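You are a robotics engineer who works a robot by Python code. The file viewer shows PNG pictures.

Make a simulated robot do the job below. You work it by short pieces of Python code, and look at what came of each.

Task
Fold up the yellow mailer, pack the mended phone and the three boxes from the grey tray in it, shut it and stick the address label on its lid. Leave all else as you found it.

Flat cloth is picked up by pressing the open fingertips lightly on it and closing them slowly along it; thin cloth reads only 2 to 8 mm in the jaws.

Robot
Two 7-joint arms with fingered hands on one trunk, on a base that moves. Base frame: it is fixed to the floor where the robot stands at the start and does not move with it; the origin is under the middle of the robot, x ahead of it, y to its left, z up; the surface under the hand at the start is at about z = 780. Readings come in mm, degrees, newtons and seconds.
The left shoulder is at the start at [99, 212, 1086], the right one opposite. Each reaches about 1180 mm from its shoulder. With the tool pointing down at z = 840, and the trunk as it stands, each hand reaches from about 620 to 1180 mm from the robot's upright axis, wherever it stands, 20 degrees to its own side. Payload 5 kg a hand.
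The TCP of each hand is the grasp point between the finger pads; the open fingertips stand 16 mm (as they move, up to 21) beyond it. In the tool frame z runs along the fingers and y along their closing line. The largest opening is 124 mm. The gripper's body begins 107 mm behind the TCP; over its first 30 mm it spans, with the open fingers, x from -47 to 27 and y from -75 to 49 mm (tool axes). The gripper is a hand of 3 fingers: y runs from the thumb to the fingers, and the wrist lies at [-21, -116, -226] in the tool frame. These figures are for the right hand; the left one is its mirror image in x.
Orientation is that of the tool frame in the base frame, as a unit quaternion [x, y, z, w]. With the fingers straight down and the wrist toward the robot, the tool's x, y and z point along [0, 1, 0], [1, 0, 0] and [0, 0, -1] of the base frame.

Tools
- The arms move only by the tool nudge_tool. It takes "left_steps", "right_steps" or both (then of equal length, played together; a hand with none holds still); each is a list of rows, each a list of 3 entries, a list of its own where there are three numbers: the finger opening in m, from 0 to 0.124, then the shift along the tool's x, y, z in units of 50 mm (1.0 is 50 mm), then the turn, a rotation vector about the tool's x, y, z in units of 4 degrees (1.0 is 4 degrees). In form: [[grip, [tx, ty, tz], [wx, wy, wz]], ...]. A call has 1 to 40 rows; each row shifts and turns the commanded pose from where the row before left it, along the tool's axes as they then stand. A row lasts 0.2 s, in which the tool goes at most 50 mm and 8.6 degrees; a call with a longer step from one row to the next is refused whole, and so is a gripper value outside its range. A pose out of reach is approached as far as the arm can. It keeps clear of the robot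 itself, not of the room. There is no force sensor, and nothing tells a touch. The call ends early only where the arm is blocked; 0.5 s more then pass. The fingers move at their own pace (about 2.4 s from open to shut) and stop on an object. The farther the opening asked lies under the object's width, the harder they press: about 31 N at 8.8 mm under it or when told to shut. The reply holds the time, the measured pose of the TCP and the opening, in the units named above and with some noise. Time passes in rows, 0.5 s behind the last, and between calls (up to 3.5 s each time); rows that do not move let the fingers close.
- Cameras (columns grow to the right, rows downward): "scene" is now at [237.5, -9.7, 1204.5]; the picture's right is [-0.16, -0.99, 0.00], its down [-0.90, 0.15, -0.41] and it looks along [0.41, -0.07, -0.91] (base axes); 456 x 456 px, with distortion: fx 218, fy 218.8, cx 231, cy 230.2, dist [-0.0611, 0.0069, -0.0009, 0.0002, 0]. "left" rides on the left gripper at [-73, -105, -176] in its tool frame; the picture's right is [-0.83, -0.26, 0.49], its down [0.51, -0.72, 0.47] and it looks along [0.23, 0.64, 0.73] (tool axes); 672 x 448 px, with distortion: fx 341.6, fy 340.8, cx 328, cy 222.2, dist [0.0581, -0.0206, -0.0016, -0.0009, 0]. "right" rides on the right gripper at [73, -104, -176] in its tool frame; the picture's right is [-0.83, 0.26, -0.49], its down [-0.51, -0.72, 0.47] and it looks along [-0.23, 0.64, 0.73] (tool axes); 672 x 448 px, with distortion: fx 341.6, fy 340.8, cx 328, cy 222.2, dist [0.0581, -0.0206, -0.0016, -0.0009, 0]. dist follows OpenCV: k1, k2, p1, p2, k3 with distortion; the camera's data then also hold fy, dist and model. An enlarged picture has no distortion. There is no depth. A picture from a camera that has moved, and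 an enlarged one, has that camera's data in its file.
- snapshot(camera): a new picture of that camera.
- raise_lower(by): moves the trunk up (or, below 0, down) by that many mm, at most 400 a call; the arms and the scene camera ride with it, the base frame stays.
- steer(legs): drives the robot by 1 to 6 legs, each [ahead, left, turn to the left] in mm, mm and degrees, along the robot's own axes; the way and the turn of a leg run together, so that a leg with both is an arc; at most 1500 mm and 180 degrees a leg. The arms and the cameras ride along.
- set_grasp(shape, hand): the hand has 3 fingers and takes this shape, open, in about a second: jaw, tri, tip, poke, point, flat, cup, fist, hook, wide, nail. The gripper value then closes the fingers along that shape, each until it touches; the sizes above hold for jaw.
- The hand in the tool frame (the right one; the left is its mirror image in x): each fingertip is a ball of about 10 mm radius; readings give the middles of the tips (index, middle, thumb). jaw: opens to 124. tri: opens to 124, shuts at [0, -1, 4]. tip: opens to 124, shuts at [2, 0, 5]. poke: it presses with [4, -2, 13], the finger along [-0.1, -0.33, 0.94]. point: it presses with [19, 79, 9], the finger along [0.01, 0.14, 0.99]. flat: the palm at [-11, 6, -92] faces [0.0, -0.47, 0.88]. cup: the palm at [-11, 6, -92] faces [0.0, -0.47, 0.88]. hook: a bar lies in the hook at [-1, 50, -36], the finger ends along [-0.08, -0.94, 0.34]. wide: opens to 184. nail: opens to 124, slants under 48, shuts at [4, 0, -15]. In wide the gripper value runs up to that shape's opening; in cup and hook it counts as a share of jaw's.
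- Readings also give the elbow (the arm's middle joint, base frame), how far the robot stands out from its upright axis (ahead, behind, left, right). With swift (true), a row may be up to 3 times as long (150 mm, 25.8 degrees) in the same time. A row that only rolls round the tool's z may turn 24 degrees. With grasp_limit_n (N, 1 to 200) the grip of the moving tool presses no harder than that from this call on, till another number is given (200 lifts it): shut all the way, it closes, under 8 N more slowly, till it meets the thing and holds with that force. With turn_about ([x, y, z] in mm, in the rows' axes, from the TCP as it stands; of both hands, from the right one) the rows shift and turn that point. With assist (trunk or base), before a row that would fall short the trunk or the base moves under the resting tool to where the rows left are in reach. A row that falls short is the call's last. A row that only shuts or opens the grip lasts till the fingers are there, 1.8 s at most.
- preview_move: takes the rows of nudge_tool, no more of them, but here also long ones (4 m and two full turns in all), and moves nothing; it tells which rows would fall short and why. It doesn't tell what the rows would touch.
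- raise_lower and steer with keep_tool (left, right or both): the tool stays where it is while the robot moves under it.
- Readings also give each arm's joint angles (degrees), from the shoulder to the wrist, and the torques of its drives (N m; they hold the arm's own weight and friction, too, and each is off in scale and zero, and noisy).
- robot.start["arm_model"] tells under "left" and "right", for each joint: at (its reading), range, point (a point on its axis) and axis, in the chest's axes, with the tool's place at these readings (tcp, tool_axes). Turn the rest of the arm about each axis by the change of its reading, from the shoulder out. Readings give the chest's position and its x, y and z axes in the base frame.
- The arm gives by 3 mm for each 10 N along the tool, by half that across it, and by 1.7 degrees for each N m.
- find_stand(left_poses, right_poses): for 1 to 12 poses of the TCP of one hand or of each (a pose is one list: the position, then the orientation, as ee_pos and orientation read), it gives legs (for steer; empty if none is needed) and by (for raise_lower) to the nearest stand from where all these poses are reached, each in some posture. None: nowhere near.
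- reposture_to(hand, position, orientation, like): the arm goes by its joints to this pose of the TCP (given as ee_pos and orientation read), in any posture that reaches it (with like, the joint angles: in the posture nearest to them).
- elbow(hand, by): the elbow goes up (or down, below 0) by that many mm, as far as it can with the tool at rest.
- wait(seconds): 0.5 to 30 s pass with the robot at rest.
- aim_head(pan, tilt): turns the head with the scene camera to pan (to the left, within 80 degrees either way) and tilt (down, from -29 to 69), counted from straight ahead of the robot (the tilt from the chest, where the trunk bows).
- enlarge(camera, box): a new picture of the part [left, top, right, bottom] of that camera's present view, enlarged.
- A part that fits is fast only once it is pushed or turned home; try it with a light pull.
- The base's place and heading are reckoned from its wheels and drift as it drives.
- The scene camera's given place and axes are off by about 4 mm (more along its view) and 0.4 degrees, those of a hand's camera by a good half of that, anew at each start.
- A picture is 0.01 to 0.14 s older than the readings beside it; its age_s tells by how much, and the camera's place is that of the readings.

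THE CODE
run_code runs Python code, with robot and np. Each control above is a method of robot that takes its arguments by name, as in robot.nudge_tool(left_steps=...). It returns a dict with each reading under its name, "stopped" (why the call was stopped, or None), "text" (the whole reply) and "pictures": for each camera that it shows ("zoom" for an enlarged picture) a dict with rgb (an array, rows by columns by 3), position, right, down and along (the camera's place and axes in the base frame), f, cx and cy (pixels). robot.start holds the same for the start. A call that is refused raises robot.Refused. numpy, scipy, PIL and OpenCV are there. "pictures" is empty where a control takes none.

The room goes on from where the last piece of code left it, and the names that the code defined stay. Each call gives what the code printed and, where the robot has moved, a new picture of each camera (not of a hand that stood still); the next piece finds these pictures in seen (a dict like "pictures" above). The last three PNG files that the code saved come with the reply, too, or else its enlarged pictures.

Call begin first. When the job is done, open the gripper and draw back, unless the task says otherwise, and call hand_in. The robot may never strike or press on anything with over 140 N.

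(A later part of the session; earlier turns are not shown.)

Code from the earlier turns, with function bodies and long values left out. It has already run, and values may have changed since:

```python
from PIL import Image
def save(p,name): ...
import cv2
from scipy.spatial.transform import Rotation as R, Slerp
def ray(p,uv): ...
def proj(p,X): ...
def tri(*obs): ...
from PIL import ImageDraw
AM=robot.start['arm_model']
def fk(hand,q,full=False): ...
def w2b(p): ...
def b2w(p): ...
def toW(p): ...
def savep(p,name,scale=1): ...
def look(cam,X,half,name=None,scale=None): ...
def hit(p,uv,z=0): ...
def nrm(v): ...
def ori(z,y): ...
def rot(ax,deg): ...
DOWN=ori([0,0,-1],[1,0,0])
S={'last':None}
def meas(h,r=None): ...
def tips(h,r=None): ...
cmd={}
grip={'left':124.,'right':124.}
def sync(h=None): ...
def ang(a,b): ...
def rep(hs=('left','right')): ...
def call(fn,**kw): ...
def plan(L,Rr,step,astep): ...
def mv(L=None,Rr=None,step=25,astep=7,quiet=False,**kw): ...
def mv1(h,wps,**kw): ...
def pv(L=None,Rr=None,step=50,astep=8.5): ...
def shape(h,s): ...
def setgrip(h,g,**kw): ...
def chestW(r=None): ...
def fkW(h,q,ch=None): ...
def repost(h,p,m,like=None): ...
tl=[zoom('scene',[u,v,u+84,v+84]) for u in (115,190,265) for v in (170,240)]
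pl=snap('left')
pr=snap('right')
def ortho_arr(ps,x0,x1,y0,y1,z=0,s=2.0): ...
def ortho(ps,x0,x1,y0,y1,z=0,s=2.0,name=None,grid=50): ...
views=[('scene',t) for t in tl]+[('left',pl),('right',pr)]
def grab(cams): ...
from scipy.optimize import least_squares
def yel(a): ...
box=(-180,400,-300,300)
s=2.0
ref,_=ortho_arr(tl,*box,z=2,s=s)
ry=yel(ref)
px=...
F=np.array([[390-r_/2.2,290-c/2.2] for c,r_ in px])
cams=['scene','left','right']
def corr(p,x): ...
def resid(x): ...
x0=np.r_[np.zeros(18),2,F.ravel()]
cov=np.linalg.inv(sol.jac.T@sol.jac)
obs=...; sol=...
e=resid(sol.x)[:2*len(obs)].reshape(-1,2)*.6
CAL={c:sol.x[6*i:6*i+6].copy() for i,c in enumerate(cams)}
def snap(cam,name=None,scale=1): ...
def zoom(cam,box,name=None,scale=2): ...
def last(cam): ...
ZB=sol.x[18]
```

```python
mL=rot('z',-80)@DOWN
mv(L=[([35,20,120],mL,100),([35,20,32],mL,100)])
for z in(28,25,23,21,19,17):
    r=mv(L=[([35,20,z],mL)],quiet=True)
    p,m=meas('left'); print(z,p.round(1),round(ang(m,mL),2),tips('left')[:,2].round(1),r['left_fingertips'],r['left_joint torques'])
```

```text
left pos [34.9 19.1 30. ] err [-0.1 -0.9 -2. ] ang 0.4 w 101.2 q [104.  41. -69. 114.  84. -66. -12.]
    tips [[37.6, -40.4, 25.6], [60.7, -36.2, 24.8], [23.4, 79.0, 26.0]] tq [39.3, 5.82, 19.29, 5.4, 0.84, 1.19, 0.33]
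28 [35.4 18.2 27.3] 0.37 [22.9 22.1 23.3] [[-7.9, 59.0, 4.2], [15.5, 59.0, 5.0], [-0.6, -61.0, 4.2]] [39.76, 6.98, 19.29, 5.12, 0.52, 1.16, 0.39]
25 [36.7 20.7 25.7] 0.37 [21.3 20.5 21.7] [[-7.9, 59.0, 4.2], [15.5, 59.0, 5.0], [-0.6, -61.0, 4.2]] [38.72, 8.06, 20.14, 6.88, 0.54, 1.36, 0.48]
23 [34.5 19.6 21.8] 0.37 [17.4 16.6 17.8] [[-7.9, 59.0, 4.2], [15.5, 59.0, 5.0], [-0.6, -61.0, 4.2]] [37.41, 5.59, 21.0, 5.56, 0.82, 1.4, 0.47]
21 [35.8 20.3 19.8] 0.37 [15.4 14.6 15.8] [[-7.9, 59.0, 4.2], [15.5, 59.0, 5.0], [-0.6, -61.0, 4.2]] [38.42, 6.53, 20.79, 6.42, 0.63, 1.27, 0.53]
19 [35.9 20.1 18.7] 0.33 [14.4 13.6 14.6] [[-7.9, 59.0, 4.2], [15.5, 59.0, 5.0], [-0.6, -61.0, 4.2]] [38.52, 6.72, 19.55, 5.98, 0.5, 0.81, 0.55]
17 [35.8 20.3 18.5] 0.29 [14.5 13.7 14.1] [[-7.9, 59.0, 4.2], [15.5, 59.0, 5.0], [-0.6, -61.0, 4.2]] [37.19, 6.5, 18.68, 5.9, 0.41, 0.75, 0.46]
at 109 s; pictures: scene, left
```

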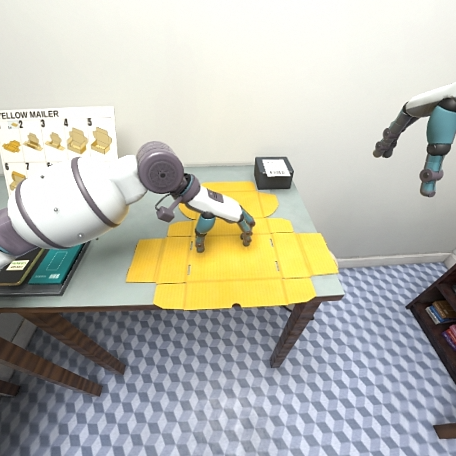

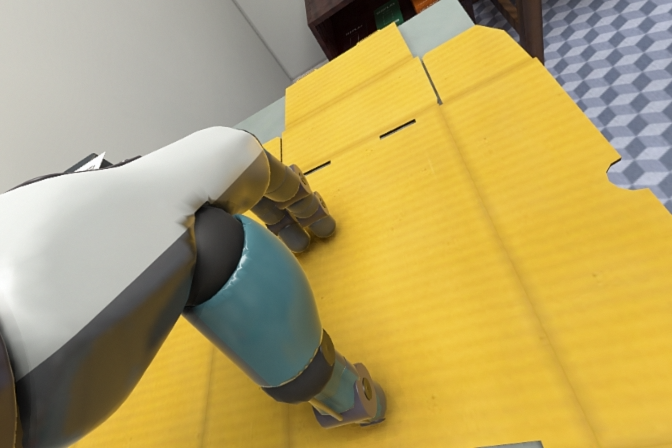

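```python
mv(L=[([35,20,15.5],mL)])
mv(L=[([0,20,15.5],mL)],step=6)
def top(name='a.png',z=3,box=(-200,390,-290,290),s=1.6):
    p=snap('scene'); uv=proj(p,[[box[0],box[3],0],[box[0],box[2],0],[box[1],box[3],0],[box[1],box[2],0]])
    a=uv.min(0).clip(0,455);b=uv.max(0).clip(0,455); um=(a[0]+b[0])/2
    ps=[zoom('scene',[a[0],a[1],um+3,b[1]]),zoom('scene',[um-3,a[1],b[0],b[1]])]
    ortho(ps,*box,z=z,s=s,name=name); return ps
top(z=4)
print(S['last']['trunk travel left (down, up)'])
mH=ori([1,0,0],[0,0,1])
pv(Rr=[([-200,-200,150],rot('y',-45)@DOWN),([-220,-50,30],mH)])
```

```text
left pos [35.3 20.1 18.5] err [0.3 0.1 3. ] ang 0.6 w 101.4 q [102.  42. -69. 115.  83. -65. -12.]
    tips [[38.1, -39.3, 14.7], [62.1, -34.6, 13.8], [23.8, 80.0, 13.8]] tq [34.33, 6.84, 14.98, 5.07, 0.07, 0.17, 0.49]
left pos [ 1.9 19.6 18.3] err [ 1.9 -0.4  2.8] ang 0.6 w 96.0 q [102.  43. -70. 120.  81. -64.  -8.]
    tips [[4.4, -37.6, 13.9], [29.1, -35.8, 14.4], [-6.6, 73.7, 14.1]] tq [30.94, 7.44, 14.14, 7.4, 1.21, -0.1, 0.59]
[-275.0, 288.0]
right hand would fall short: row 2, 3, 4, 5, 6, 7, 8, 9, 10, 11, 12 (row 2: joint 4 at its end (1 is at the shoulder); short by 21.0 mm and 4.0 degrees; another posture of the arm reaches the last pose; with assist the robot looks for a place from which the rows are in reach)
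right fingertips at the last pose, as now bent (base frame): [[163.0, -156.0, 880.0], [154.0, -178.0, 881.0], [157.0, -163.0, 736.0]]
at 111 s; pictures: scene, left, a.png
```

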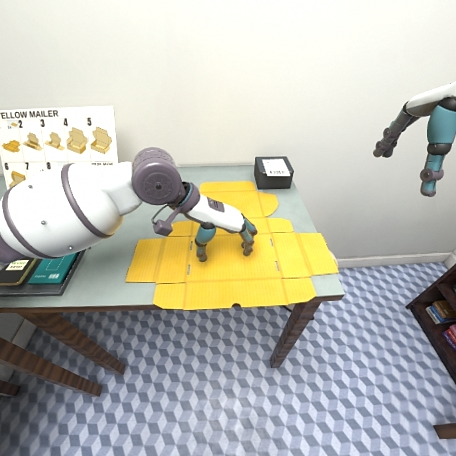

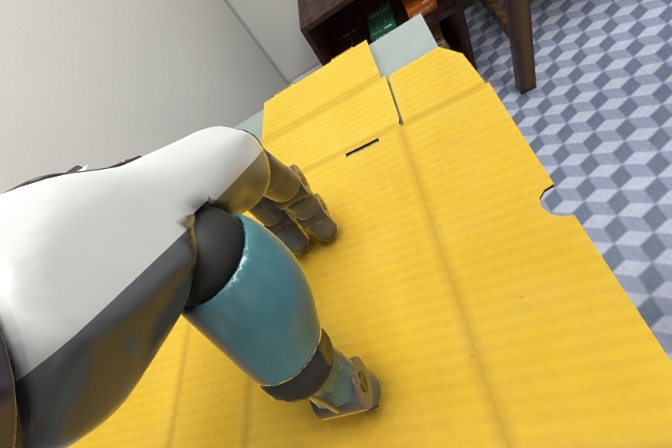

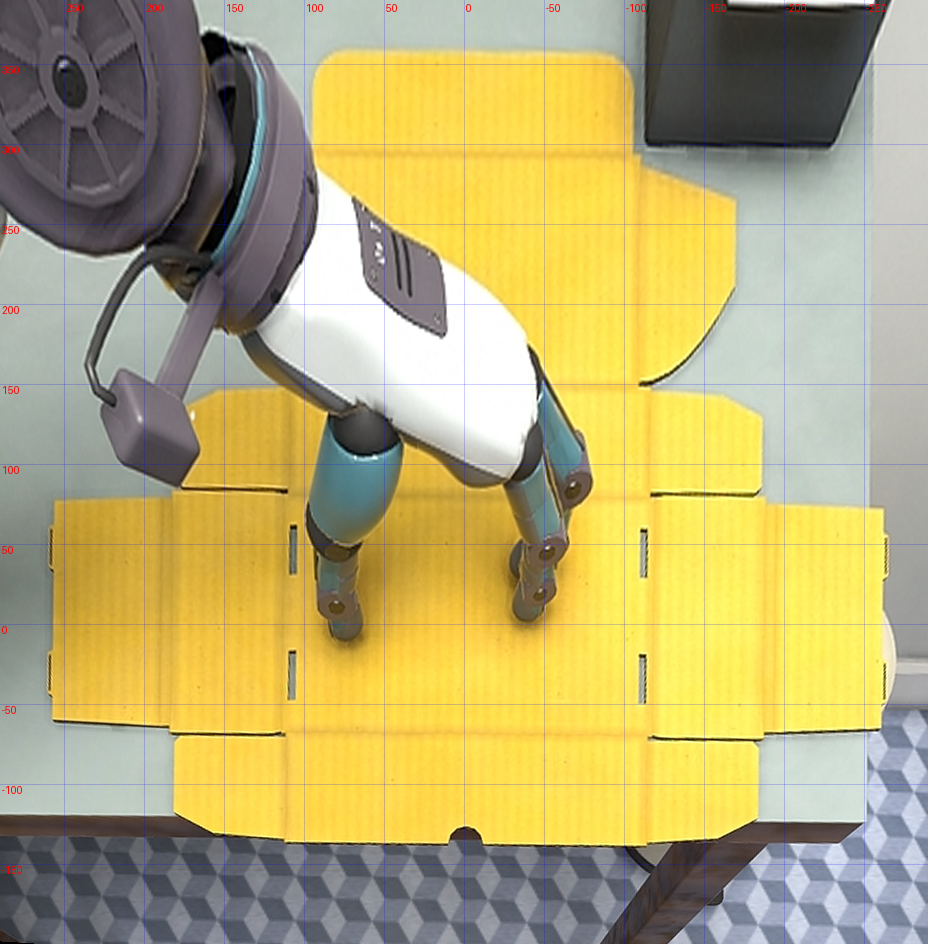

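```python
mv(L=[([0,20,100],mL)])
r=call('raise_lower',by=150); sync(); rep()
print(chestW()[0],chestW()[1],r['trunk travel left (down, up)'],r['robot x, y, heading'])
for h in ('left','right'):
    p,m,pts,axs=fkW(h,S['last'][h+'_joint angles']); print(p,pts[[1,3,5]])
def ik(h,p,m,q0,ch=None,w=0.02,it=60):
    ch=ch or chestW(); rg=np.array(AM[h]['range']); q0=np.array(q0,float)
    pc=(np.array(p,float)-ch[0])@ch[1]; mc=ch[1].T@m
    def f(q):
        a,b=fk(h,q); return np.r_[a-pc,200*R.from_matrix(mc.T@b).as_rotvec(),w*(q-q0)]
    s=least_squares(f,np.clip(q0,rg[:,0]+2.1,rg[:,1]-2.1),bounds=(rg[:,0]+2,rg[:,1]-2),max_nfev=it)
    return s.x,np.linalg.norm(s.fun[:6])
def Q(h): return np.array(S['last'][h+'_joint angles'])
print(ik('right',[-220,-50,30],mH,Q('right')))
```

```text
left pos [ 1.6 18.6 98.9] err [ 1.6 -1.4 -1.1] ang 0.3 w 99.7 q [108.  42. -66. 120.  87. -70.  -5.]
    tips [[4.2, -40.9, 93.2], [27.5, -36.4, 93.9], [-9.2, 78.3, 95.2]] tq [38.0, 6.88, 19.06, 4.16, 0.74, 1.06, 0.49]
left pos [ -0.2  18.5 249.5] err [0. 0. 0.] ang 0.0 w 99.8 q [ 89.  36. -51. 116.  83. -82.  -9.]
    tips [[2.4, -41.0, 243.9], [25.6, -36.5, 244.6], [-11.0, 78.2, 245.7]] tq [38.49, 5.64, 17.79, 5.89, 0.38, 1.15, 0.71]
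right pos [   1.3 -328.6  397. ] err [0. 0. 0.] ang 0.0 w 120.4 q [ 85.  68. -26. 125.  70. -99.  43.]
    tips [[71.7, -319.8, 393.3], [73.0, -344.3, 392.2], [-71.5, -328.5, 394.7]] tq [28.14, 14.48, 20.6, -0.85, -0.51, 1.26, -0.01]
[-554.86   28.95  459.5 ] [[ 0.88  0.01  0.47]
 [-0.01  1.   -0.  ]
 [-0.47  0.    0.88]] [-425.0, 138.0] [-175.4, 65.8, -23.5]
[  0.8   18.83 249.33] [[-535.68  240.52  450.16]
 [-167.79  493.02  273.8 ]
 [   1.85  136.51  474.83]]
[   1.16 -329.29  398.6 ] [[-538.71 -182.87  450.11]
 [-359.01 -620.6   370.71]
 [-115.62 -350.2   623.66]]
(array([  25.94,   41.6 ,  -75.79,  115.08, -121.21,  -89.37,  110.53]), np.float64(0.05119488781303821))
at 114 s; pictures: scene, right, left
```

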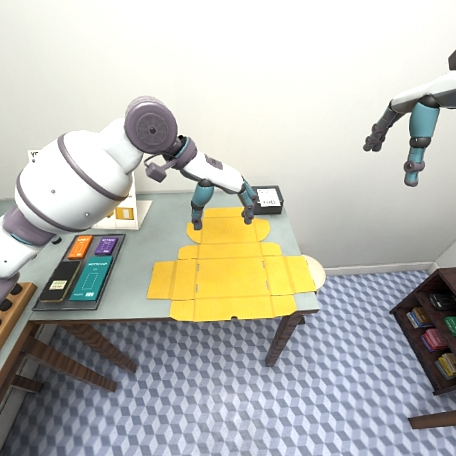

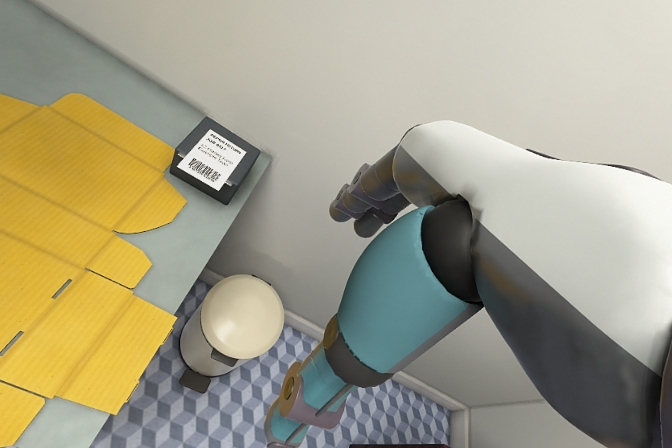

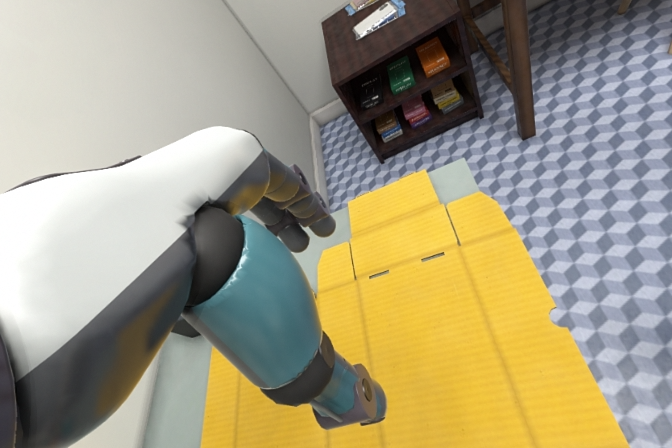

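```python
def T4(Rm=np.eye(3),t=(0,0,0)):
    M=np.eye(4);M[:3,:3]=Rm;M[:3,3]=t;return M
def hingeT(p,ax,a):
    Rm=rot(ax,a);p=np.array(p,float);return T4(Rm,p-Rm@p)
PAN={'bottom':(None,None,None,[(-74.3,-115),(74.3,-115),(74.3,115),(-74.3,115)]),
 'F':('bottom',(-74.3,0,0),(0,1,0),[(-74.3,-112.5),(-143,-112.5),(-143,-11),(-132,0),(-143,11),(-143,112.5),(-74.3,112.5)]),
 'B':('bottom',(74.3,0,0),(0,-1,0),[(74.3,-112.5),(143.3,-112.5),(143.3,112.5),(74.3,112.5)]),
 'lid':('B',(143.3,0,0),(0,-1,0),[(143.3,-104.5),(287,-104.5),(287,104.5),(143.3,104.5)]),
 'tuck':('lid',(287,0,0),(0,-1,0),[(287,-100),(330,-100),(344,-94),(350.5,-80),(350.5,80),(344,94),(330,100),(287,100)])}
for sd,g in(('L',1),('R',-1)):
    PAN['eF'+sd]=('F',(0,g*112.5,0),(g,0,0),[(-76,g*112.5),(-76,g*178),(-80,g*182),(-124,g*182),(-137,g*158),(-141,g*112.5)])
    PAN['eB'+sd]=('B',(0,g*112.5,0),(g,0,0),[(76,g*112.5),(76,g*178),(80,g*182),(125,g*182),(138,g*158),(141,g*112.5)])
    PAN['o'+sd]=('bottom',(0,g*115,0),(g,0,0),[(-75.5,g*115),(-75.5,g*185),(75.5,g*185),(75.5,g*115)])
    PAN['s'+sd]=('o'+sd,(0,g*185,0),(g,0,0),[(-71.5,g*185),(-71.5,g*191),(71.5,g*191),(71.5,g*185)])
    PAN['i'+sd]=('s'+sd,(0,g*191,0),(g,0,0),[(-71.5,g*191),(-68.5,g*258.5),(68.5,g*258.5),(71.5,g*191)])
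    PAN['w'+sd]=('lid',(0,g*104.5,0),(g,0,0),[(145,g*104.5),(149,g*118),(160,g*133),(180,g*149),(206,g*164.5),(260,g*164.5),(280,g*104.5)])
BOX={'u':4.6,'v':-2.3,'yaw':-0.6,'z':3.0}
ANG={k:0. for k in PAN}
def boxT(b=None):
    b=b or BOX; return T4(rot('z',b['yaw']),(b['u'],b['v'],b['z']))
def panT(k,A=None,b=None):
    A={**ANG,**(A or {})}
    par,p,ax,_=PAN[k]
    return boxT(b) if par is None else panT(par,A,b)@hingeT(p,ax,A[k])
def PP(k,pt,A=None,b=None):
    pt=list(pt)+[0]*(3-len(pt)); return (panT(k,A,b)@np.r_[pt,1])[:3]
def BX(pt): return PP('bottom',pt)
def BR(m): return rot('z',BOX['yaw'])@m
def poly(k,A=None,b=None):
    M=panT(k,A,b); P=np.array(PAN[k][3],float); return np.c_[P,np.zeros(len(P))]@M[:3,:3].T+M[:3,3]
def over(p,name,A=None,b=None,scale=2,keys=None,pts=None):
    im=Image.fromarray(p['rgb']); im=im.resize((int(im.width*scale),int(im.height*scale)),Image.LANCZOS); d=ImageDraw.Draw(im,'RGBA')
    for k in (keys if keys is not None else PAN):
        P=poly(k,A,b); P=np.vstack([P,P[:1]])
        P=np.vstack([np.linspace(P[i],P[i+1],6) for i in range(len(P)-1)])
        D=P-p['position']
        if ((D@p['along'])/np.linalg.norm(D,axis=1)).min()<0.4: continue
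        uv=(proj(p,P)+.5)*scale; d.line([tuple(x) for x in uv],fill=(255,0,60,150),width=1)
    if pts is not None:
        for x in (proj(p,pts)+.5)*scale: d.ellipse([x[0]-3,x[1]-3,x[0]+3,x[1]+3],outline=(0,255,0,255))
    im.save(name)
FD=nrm([0,.81,.58]); FN=np.array([0,-FD[2],FD[1]])
def paddle(f,n=(0,0,-1)):
    f=nrm(f); n=np.array(n,float); n=nrm(n-f*(n@f))
    return np.stack([np.cross(f,n),f,n],1)@np.stack([np.cross(FD,FN),FD,FN],1).T
def fdir(yaw,pitch):
    return np.array([np.cos(np.radians(yaw))*np.cos(np.radians(pitch)),np.sin(np.radians(yaw))*np.cos(np.radians(pitch)),-np.sin(np.radians(pitch))])
def at(tipW,m,off,g=None): return (np.array(tipW,float)-m@np.array(off,float),m,g)
def TIP(h,i): return np.array(S['last'][h+'_fingertips'][i])
shape('right','flat'); call('wait',seconds=1); print(S['last']['right_fingertips'])
mv(L=[([40,20,40],mL,100),([40,20,15.5],mL,100)])
mP=paddle(fdir(25,0)); oM=TIP('right',1)
pv(Rr=[at([-60,-230,250],paddle(fdir(25,40)),oM),at([-170,-100,100],paddle(fdir(25,10)),oM),at([-170,-60,-20],mP,oM)])
```

```text
right flat 0.0 [[15.8, 118.0, -28.6], [-15.5, 126.6, -18.8], [57.2, 65.8, -55.9]]
[[16.2, 119.0, -30.8], [-14.6, 130.5, -22.9], [51.4, 69.3, -58.1]]
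left pos [41.1 22.6 17.3] err [1.1 2.6 1.8] ang 0.7 w 99.5 q [ 74.  35. -58. 104.  72. -66. -26.]
    tips [[43.1, -37.0, 12.2], [66.6, -32.7, 14.1], [30.9, 82.4, 12.9]] tq [33.42, 9.67, 13.34, 9.59, 0.48, 0.38, 0.59]
right hand would fall short: row 5, 6, 7, 8, 9, 10, 11, 12, 13, 14, 15 (row 5: joint 4 at its end (1 is at the shoulder); short by 22.0 mm and 2.0 degrees; another posture of the arm reaches the last pose; with assist the robot looks for a place from which the rows are in reach)
right fingertips at the last pose, as now bent (base frame): [[177.0, -162.0, 761.0], [192.0, -193.0, 762.0], [120.0, -129.0, 756.0]]
at 119 s; pictures: scene, left
```

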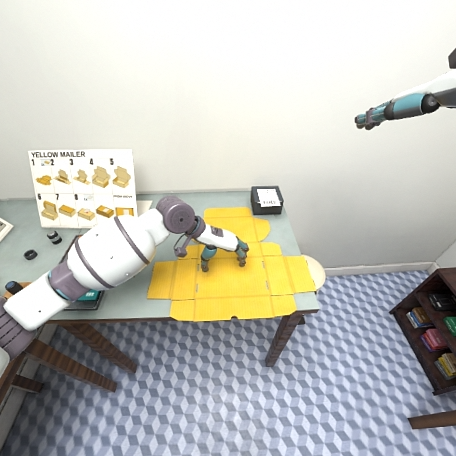

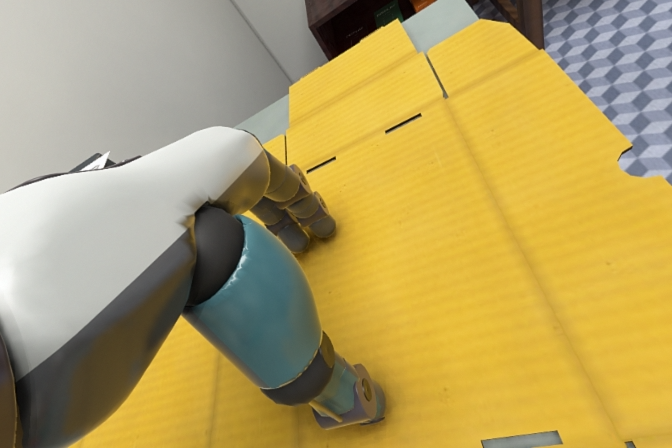

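```python
mv(L=[([20,250,200],rot('z',-40)@DOWN)])
r=call('steer',legs=[[-110,-20,0]]); sync(); rep(); print(r['robot x, y, heading'],chestW())
call('aim_head',pan=0,tilt=42)
p=look('scene',[80,0,0],260); over(p,'a.png',scale=2.5)
```

```text
left pos [ 19.4 250.5 201.5] err [-0.6  0.5  1.5] ang 0.4 w 100.6 q [ 73.  63. -40. 125.  71. -71.  12.]
    tips [[59.4, 206.4, 196.3], [75.6, 224.5, 197.6], [-27.1, 289.5, 197.3]] tq [27.95, 18.4, 18.68, 6.84, 0.12, 1.22, 0.36]
left pos [-96.2 231.2 204.2] err [0. 0. 0.] ang 0.0 w 100.6 q [ 73.  63. -40. 125.  71. -71.  12.]
    tips [[-56.1, 187.1, 199.1], [-40.0, 205.2, 200.6], [-142.6, 270.3, 199.8]] tq [29.06, 17.31, 19.26, 6.21, -0.22, 1.42, 0.55]
right pos [-115.7 -348.   403.2] err [0. 0. 0.] ang 0.0 w 119.0 q [ 86.  67. -26. 125.  71. -99.  43.]
    tips [[1.9, -331.8, 433.6], [14.6, -363.0, 426.8], [-46.6, -296.9, 461.7]] tq [27.59, 11.38, 19.82, -1.82, -0.76, 1.71, -0.04]
[-285.3, 91.9, -24.1] (array([-673.42,    9.46,  459.2 ]), array([[ 0.89,  0.01,  0.46],
       [-0.01,  1.  , -0.  ],
       [-0.46,  0.  ,  0.89]]))
at 124 s; pictures: scene, right, left, a.png
```

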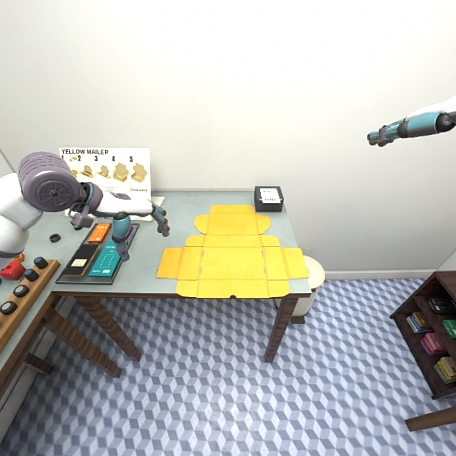

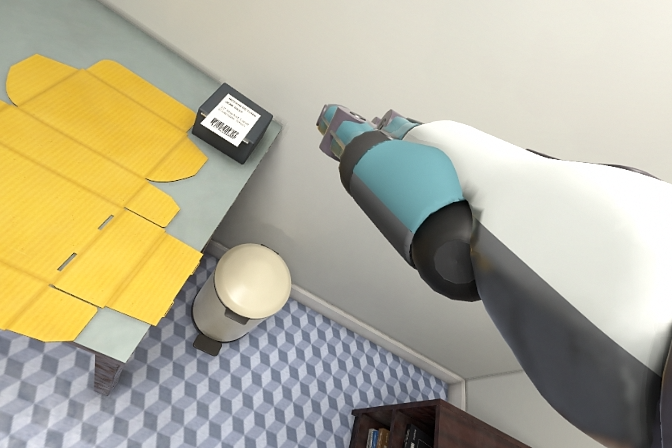

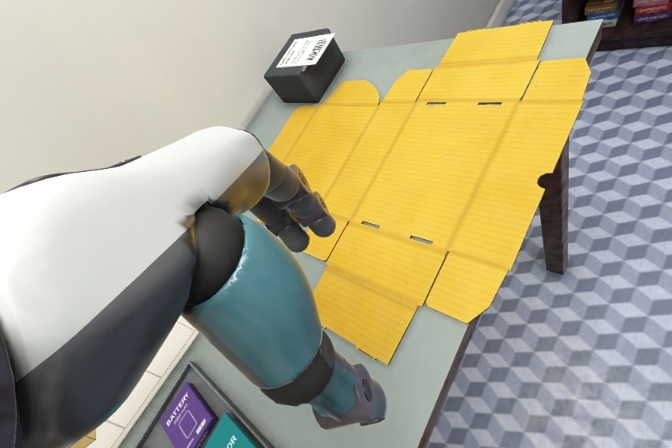

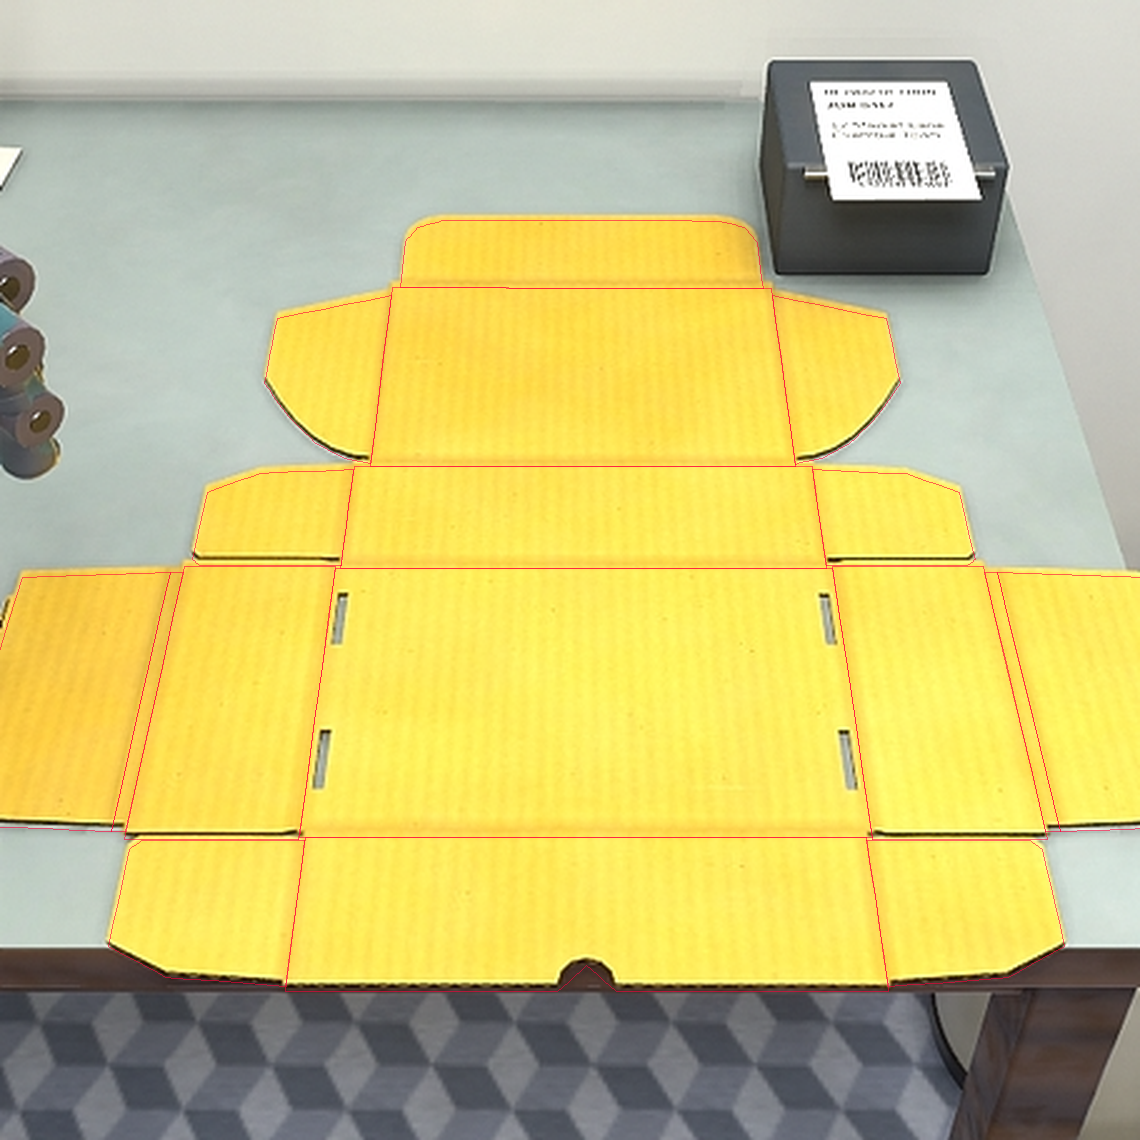

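```python
BOX['z']=4.0; BOX['u']=6.0
def settle(h,n=1):
    "correct my idea of the commanded pose in free air"
    cmd[h]=meas(h)
mL=rot('z',-70)@DOWN
mv(L=[([38,20,120],mL,100),([38,20,35],mL,100)])
mv(L=[([38,20,15.0],mL,100)],step=8)
mP=paddle(fdir(20,0)); oM=TIP('right',1)
w=[at([-120,-230,250],paddle(fdir(25,40)),oM),at([-175,-100,100],paddle(fdir(20,10)),oM),at([-175,-40,-18],mP,oM)]
pv(Rr=w); mv(Rr=w)
mv(Rr=[at([-137,-40,-18],mP,oM)],step=10)
p=look('scene',[-80,0,0],200,'a.png')
p=look('left',[-130,-40,0],80,'b.png')
```

```text
left pos [42.3 19.5 30.7] err [ 4.3 -0.5 -4.3] ang 0.5 w 100.6 q [ 79.  30. -55.  90.  72. -67. -26.]
    tips [[54.7, -38.7, 24.9], [77.8, -31.2, 26.0], [21.7, 76.6, 27.1]] tq [43.66, 7.68, 18.01, 12.68, 0.71, 1.23, 0.65]
left pos [43.1 19.6 17.5] err [ 5.1 -0.4  2.5] ang 0.7 w 99.4 q [ 78.  30. -54.  89.  71. -66. -27.]
    tips [[55.7, -38.7, 12.6], [77.5, -30.7, 14.3], [22.2, 76.6, 13.0]] tq [35.44, 7.23, 10.53, 8.02, -0.24, -0.36, 0.23]
right hand would fall short: row 6, 7, 8, 9, 10, 11, 12, 13, 14, 15 (row 6: joint 4 at its end (1 is at the shoulder); short by 40.0 mm and 5.0 degrees; another posture of the arm reaches the last pose; with assist the robot looks for a place from which the rows are in reach)
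right fingertips at the last pose, as now bent (base frame): [[191.0, -143.0, 757.0], [203.0, -175.0, 758.0], [137.0, -104.0, 752.0]]
right pos [-238.9 -269.8  232.3] err [  28.3 -211.8  344.9] ang 40.2 w 119.0 q [ 57.  84. -24. 144.  74. -69.  33.]
    tips [[-137.6, -204.2, 253.1], [-112.5, -228.1, 247.0], [-194.1, -192.3, 285.2]] tq [17.12, 22.83, 20.16, 0.65, -0.35, 1.58, -0.03]
right pos [-209.  -270.4  208.3] err [  20.1 -212.4  320.9] ang 40.2 w 119.0 q [ 58.  78. -27. 140.  70. -72.  31.]
    tips [[-107.7, -204.8, 229.1], [-82.7, -228.6, 223.0], [-164.2, -192.8, 261.2]] tq [19.33, 22.15, 21.06, 2.63, -0.36, 1.6, -0.04]
at 132 s; pictures: scene, right, left, a.png, b.png
```

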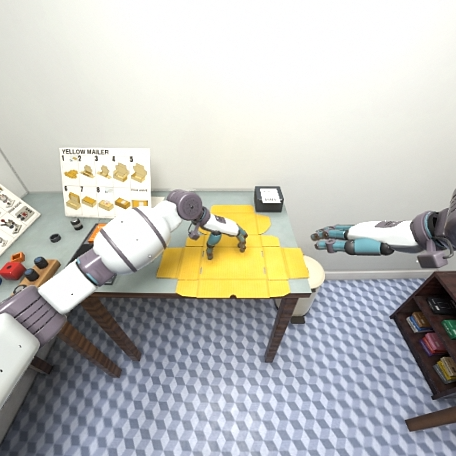

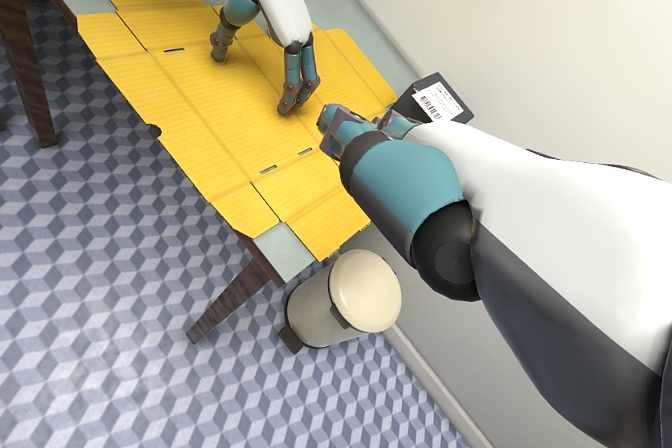

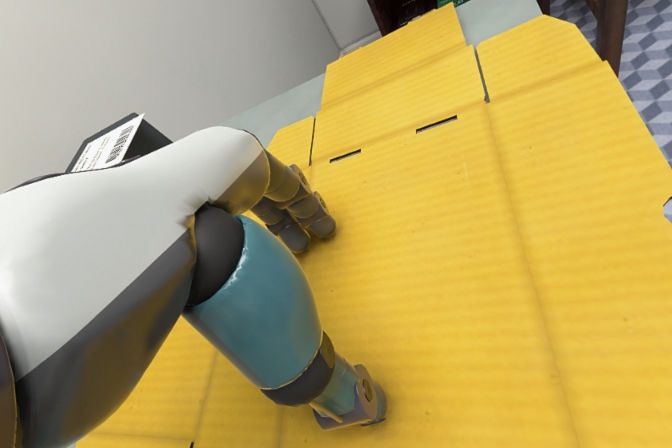

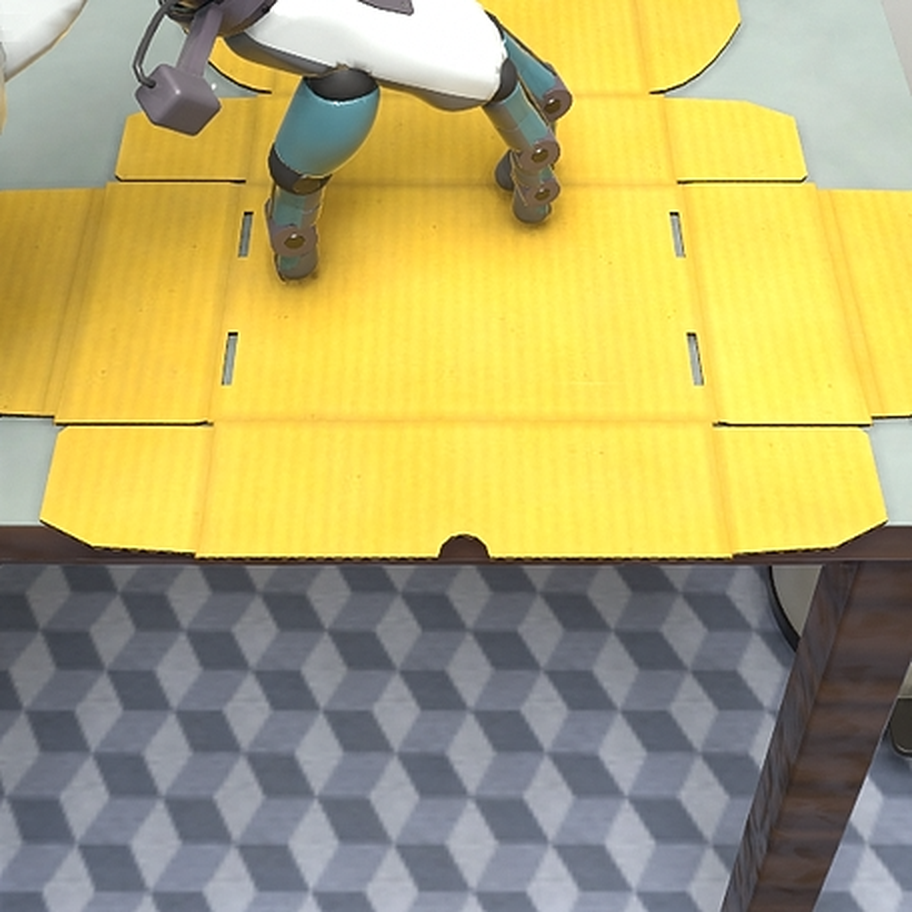

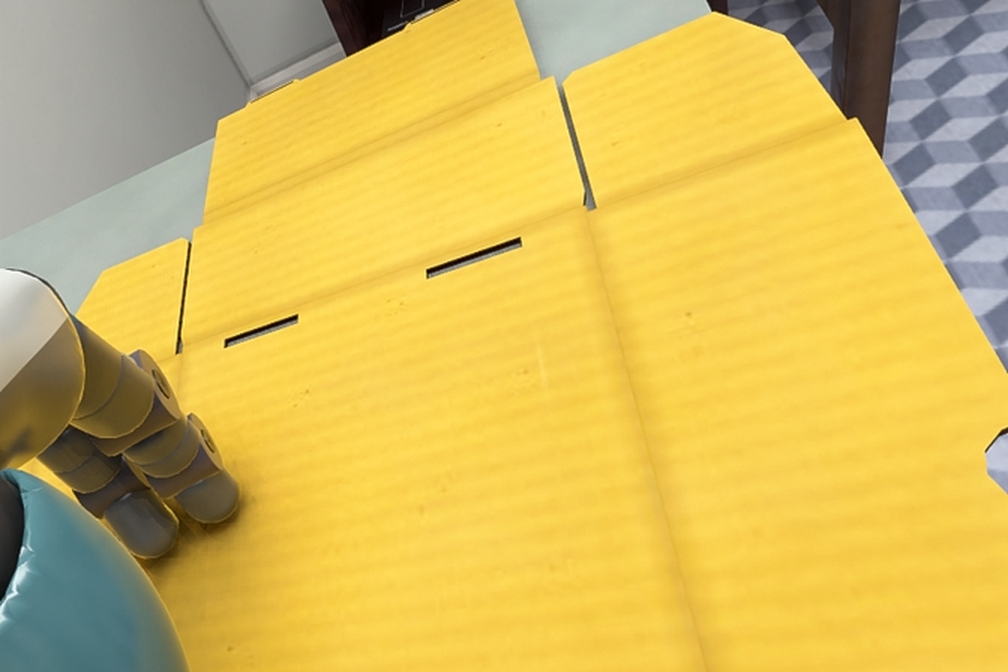

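```python
def rep(hs=('left','right')):
    r=S['last']
    for h in hs:
        p,m=meas(h); c=cmd[h]
        print(h,'pos',p.round(1),'err',(p-c[0]).round(1),'ang',round(ang(m,c[1]),1),'w',r[h+'_grip_width'],'q',np.array(r[h+'_joint angles']).round(0).astype(int),'elb',b2w(r[h+'_elbow']).round(0).astype(int))
        print('    tips',tips(h).round(1).tolist())
class Short(Exception): pass
def mv(L=None,Rr=None,step=25,astep=7,quiet=False,check=True,tol=15,**kw):
    hs,rows,poses=plan(L,Rr,step,astep); n=len(rows[hs[0]])
    for a in range(0,n,40):
        args={h+'_steps':rows[h][a:a+40] for h in hs}
        if check:
            t=robot.preview_move(**args)['text']
            if 'every row is in reach' not in t: raise Short(t[:700])
        r=call('nudge_tool',**args,**kw)
        for h in hs:
            p,m,g=poses[h][min(a+40,n)-1]; cmd[h]=(p,m); grip[h]=g
        bad=[h for h in hs if np.linalg.norm(meas(h)[0]-cmd[h][0])>tol or ang(meas(h)[1],cmd[h][1])>6]
        if r.get('stopped') or bad:
            rep(hs); print(r['text'][:200])
            for h in hs: sync(h)
            raise RuntimeError('stopped/short: '+str(r['stopped']))
    if not quiet: rep(hs)
    return r
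def trim(h):
    "free air only: move my idea of the command onto the measured pose and go back to the wanted pose"
    want=cmd[h]; call('wait',seconds=0.5); cmd[h]=meas(h); mv1(h,[want],check=False)
def wrist(h,p,m): return np.array(p)+m@np.array([21.4 if h=='left' else -21.4,-116,-226])
def shoulder(h): return fkW(h,Q(h))[2][1]
sync('right')
w=[at([-120,-330,120],paddle(fdir(25,40)),oM),at([-175,-250,30],paddle(fdir(20,25)),oM),at([-175,-100,-18],mP,oM),at([-175,-40,-18],mP,oM)]
print([np.linalg.norm(wrist('right',*x[:2])-shoulder('right')).round() for x in w],[wrist('right',*x[:2]).round() for x in w])
mv(Rr=w); trim('right')
```

```text
[np.float64(414.0), np.float64(374.0), np.float64(481.0), np.float64(483.0)] [array([-326., -433.,  341.]), array([-435., -352.,  184.]), array([-472., -215.,    4.]), array([-472., -155.,    4.])]
right pos [-267.9  -57.  -113. ] err [-0.7  1.1 -0.4] ang 0.4 w 119.0 q [ 32  51 -70 126 -57 -51  91] elb [-616 -555  127]
    tips [[-199.6, -15.1, -20.3], [-176.0, -40.9, -17.0], [-263.9, -1.1, -25.4]]
right pos [-266.5  -57.3 -113. ] err [ 0.6  0.7 -0.4] ang 0.4 w 119.0 q [ 32  52 -70 126 -56 -50  91] elb [-617 -557  128]
    tips [[-198.2, -14.7, -20.7], [-174.4, -40.2, -17.4], [-262.7, -1.3, -25.4]]
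at 139 s; pictures: scene, right
```

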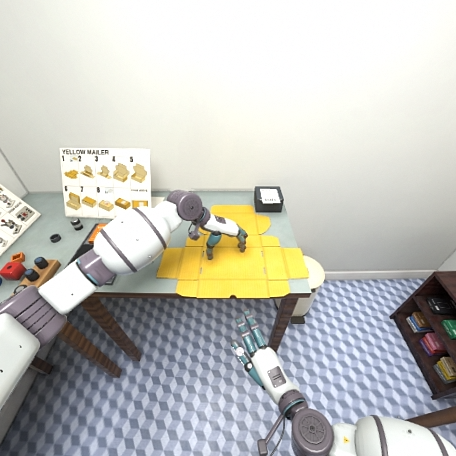

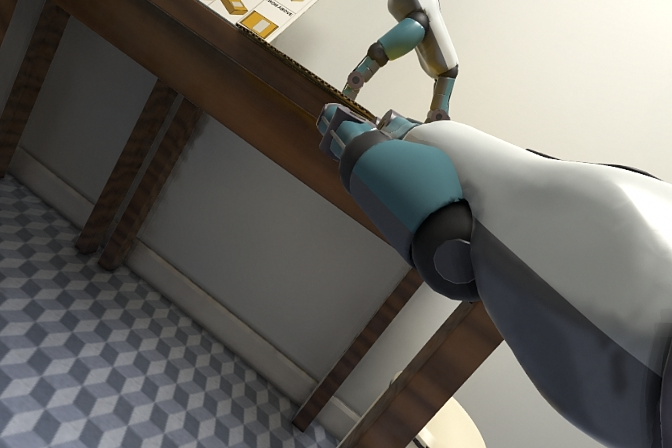

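```python
def fw(th,rho=54,v=-38,off=12.5):
    return PP('F',(-74.3-rho,v,-off),{'F':th})
mv(Rr=[at([-134,-40,-18],mP,oM)],step=10)
mv(Rr=[at([-134,-40,4],mP,oM),at([-131,-40,11],mP,oM),at(fw(30,57),mP,oM)],step=5)
p=look('scene',[-80,0,0],200,'a.png')
mv(Rr=[at(fw(t),paddle(fdir(20,max(0,(t-50)/4))),oM) for t in range(40,91,10)],step=8)
p=snap('left'); over(p,'b.png',{'F':90},scale=1.5)
mv(Rr=[at(fw(90)+[-70,0,15],paddle(fdir(20,10)),oM)],step=10)
call('wait',seconds=1)
p=snap('left'); over(p,'c.png',{'F':60},scale=1.5,keys=['F'])
```

```text
right pos [-225.   -58.5 -114.1] err [ 1.1 -0.5 -1.5] ang 0.4 w 119.0 q [ 36  50 -68 123 -52 -48  90] elb [-591 -548  124]
    tips [[-156.7, -15.8, -21.8], [-132.9, -41.4, -18.5], [-221.2, -2.5, -26.5]]
right pos [-216.2  -58.   -74.6] err [ 0.3 -1.1 -1.7] ang 0.6 w 119.0 q [ 39  52 -68 128 -46 -50  85] elb [-579 -557  137]
    tips [[-147.6, -15.0, 17.3], [-122.7, -39.9, 19.7], [-212.1, -1.7, 12.8]]
right pos [-185.3  -61.5  -18.8] err [2.1 1.  0.2] ang 0.6 w 119.0 q [ 51  53 -68 134 -18 -57  71] elb [-520 -564  168]
    tips [[-103.8, -13.1, 58.8], [-77.9, -37.1, 63.9], [-168.4, -0.1, 63.5]]
right pos [-255.7  -62.9   -4.4] err [ 1.7 -0.4 -0.4] ang 0.4 w 119.0 q [ 45  56 -70 142 -24 -62  72] elb [-556 -578  170]
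    tips [[-173.6, -14.8, 72.8], [-149.0, -39.4, 73.0], [-238.1, -1.5, 77.7]]
at 149 s; pictures: scene, right, a.png, b.png, c.png
```

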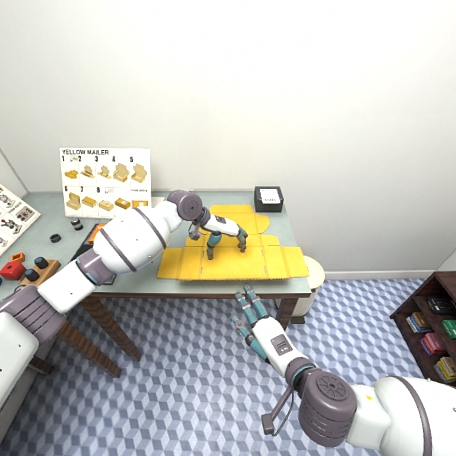

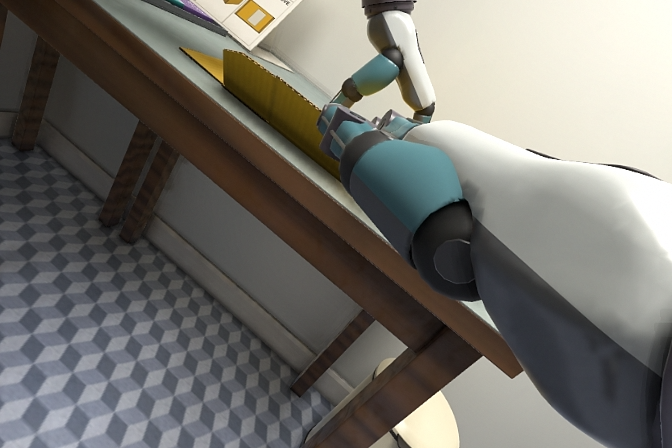

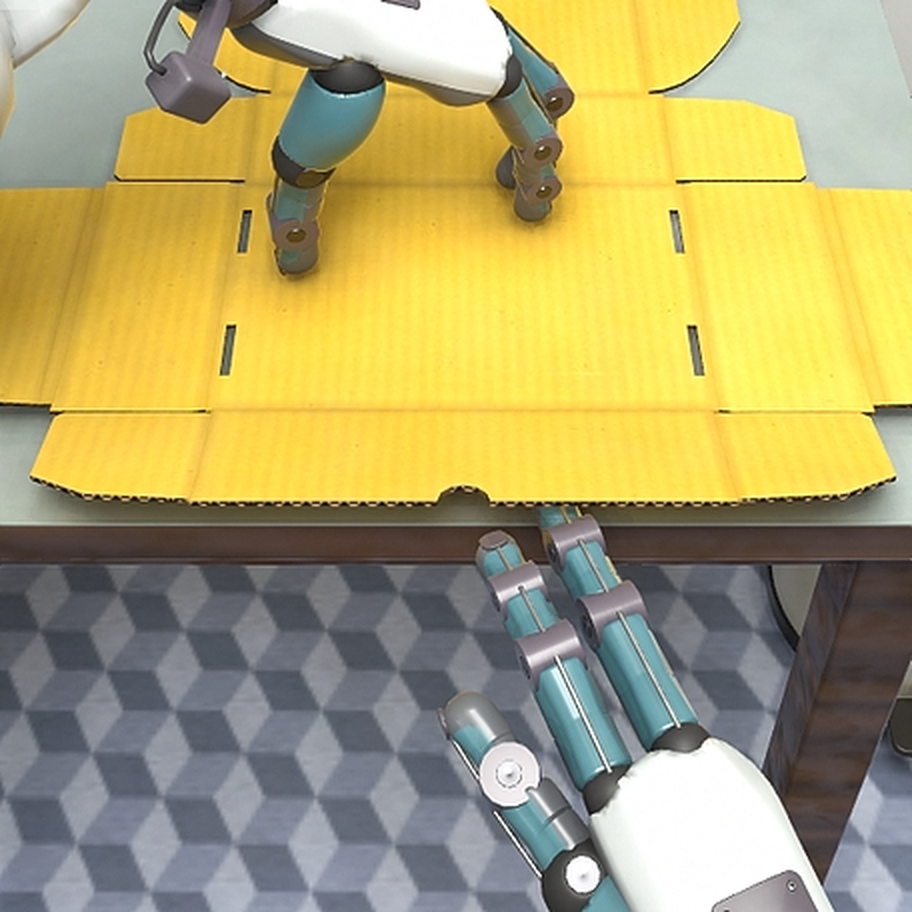

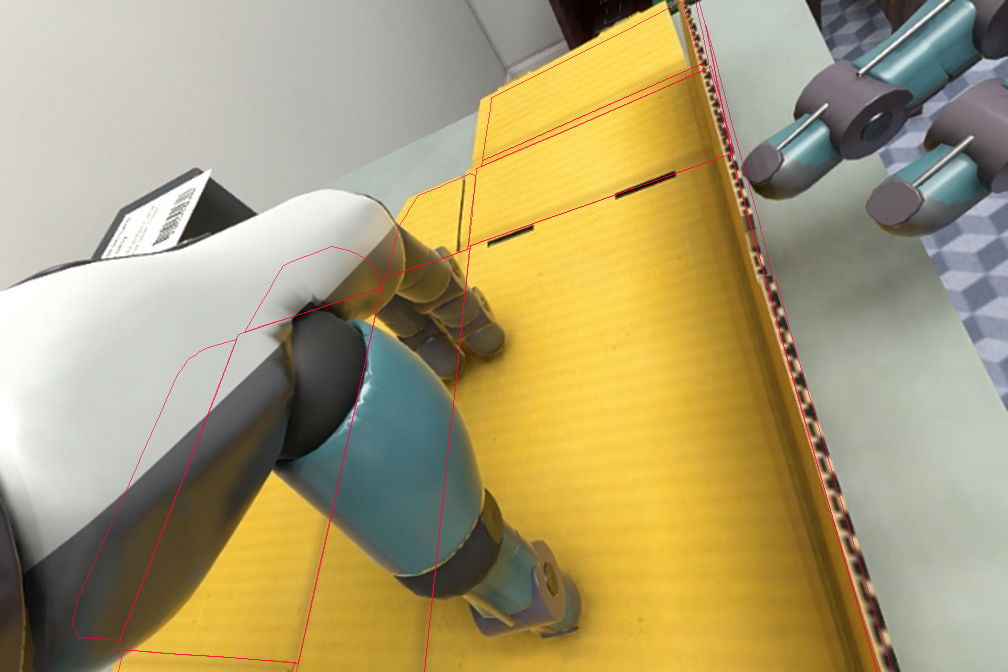

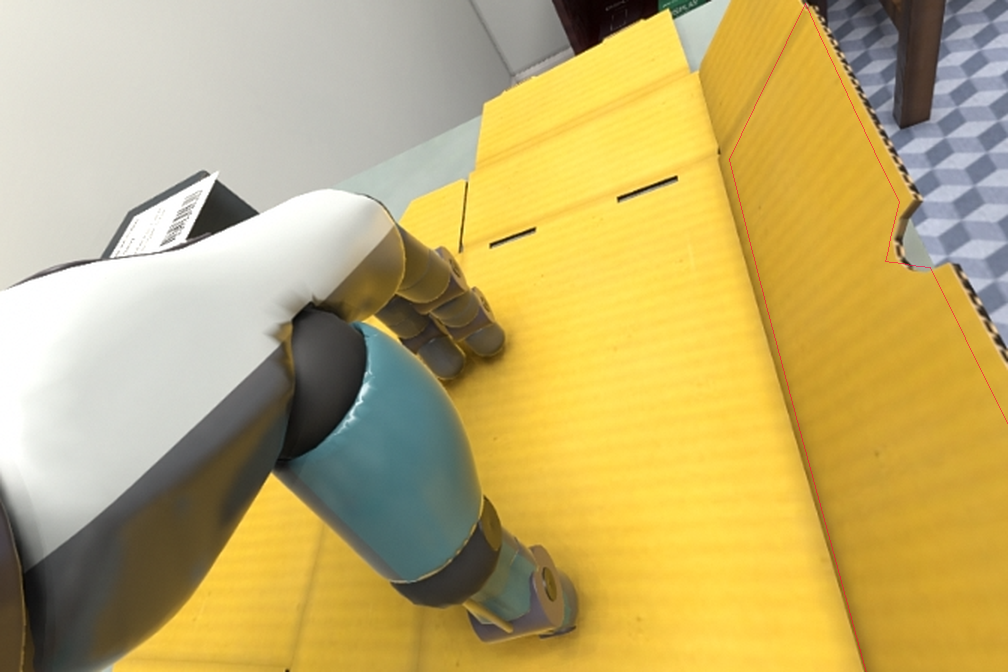

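```python
BOX['u']=8.0
def fit(picks,keys,apply=True,prior=0.002):
    "picks: (picture, scale, panel, local point, pixel)"
    x0=np.array([BOX[k] if k in BOX else ANG[k] for k in keys],float)
    def un(x):
        b=dict(BOX);A=dict(ANG)
        for k,v in zip(keys,x): (b if k in BOX else A)[k]=float(v)
        return A,b
    def f(x):
        A,b=un(x);o=[]
        for p,s,k,pt,uv in picks:
            X=PP(k,pt,A,b); d=(X-p['position'])@p['along']
            o+=list((proj(p,X)[0]-(np.array(uv)/s-.5))*d/p['f'])
        return np.r_[o,prior*(x-x0)]
    s=least_squares(f,x0); A,b=un(s.x)
    print({k:round(float(v),1) for k,v in zip(keys,s.x)},'res',s.fun[:2*len(picks)].round(1))
    if apply: BOX.update(b);ANG.update(A)
def pF(t): return paddle(fdir(20,max(0,(t-50)/3)))
mv(Rr=[at(fw(60),pF(60),oM)],step=15)
mv(Rr=[at(fw(t),pF(t),oM) for t in list(range(70,131,10))],step=8)
call('wait',seconds=1)
p1=snap('left'); over(p1,'a.png',{'F':130},scale=1.5,keys=['F','bottom'])
mv(Rr=[at(fw(t,off=14),pF(t),oM) for t in (115,100,85)]+[at(fw(90)+[-50,0,15],pF(100),oM)],step=10)
call('wait',seconds=1)
p2=snap('left'); over(p2,'b.png',{'F':90},scale=1.5,keys=['F','bottom'])
p3=look('scene',[-40,0,30],200); over(p3,'c.png',{'F':90},scale=2,keys=['F','bottom','oL','oR','B'])
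```

```text
right pos [-202.3  -58.2  -41.3] err [-0.6  0.8  3.2] ang 1.0 w 119.0 q [ 43  52 -68 131 -36 -52  80] elb [-559 -561  146]
    tips [[-131.0, -13.8, 47.9], [-106.0, -37.9, 58.4], [-195.6, -0.4, 45.0]]
right pos [-160.7  -68.3   14.1] err [3.7 0.6 3.6] ang 2.1 w 119.0 q [ 64  52 -68 134  12 -67  60] elb [-448 -557  199]
    tips [[-63.6, -14.1, 65.6], [-39.6, -39.0, 61.4], [-125.4, -0.1, 84.2]]
right pos [-240.6  -64.5    8. ] err [ 2.6  0.8 -1. ] ang 0.4 w 119.0 q [ 53  55 -70 143 -10 -67  67] elb [-513 -576  181]
    tips [[-150.6, -13.7, 73.7], [-126.6, -38.9, 73.0], [-214.2, 0.2, 85.0]]
at 159 s; pictures: scene, right, a.png, b.png, c.png
```

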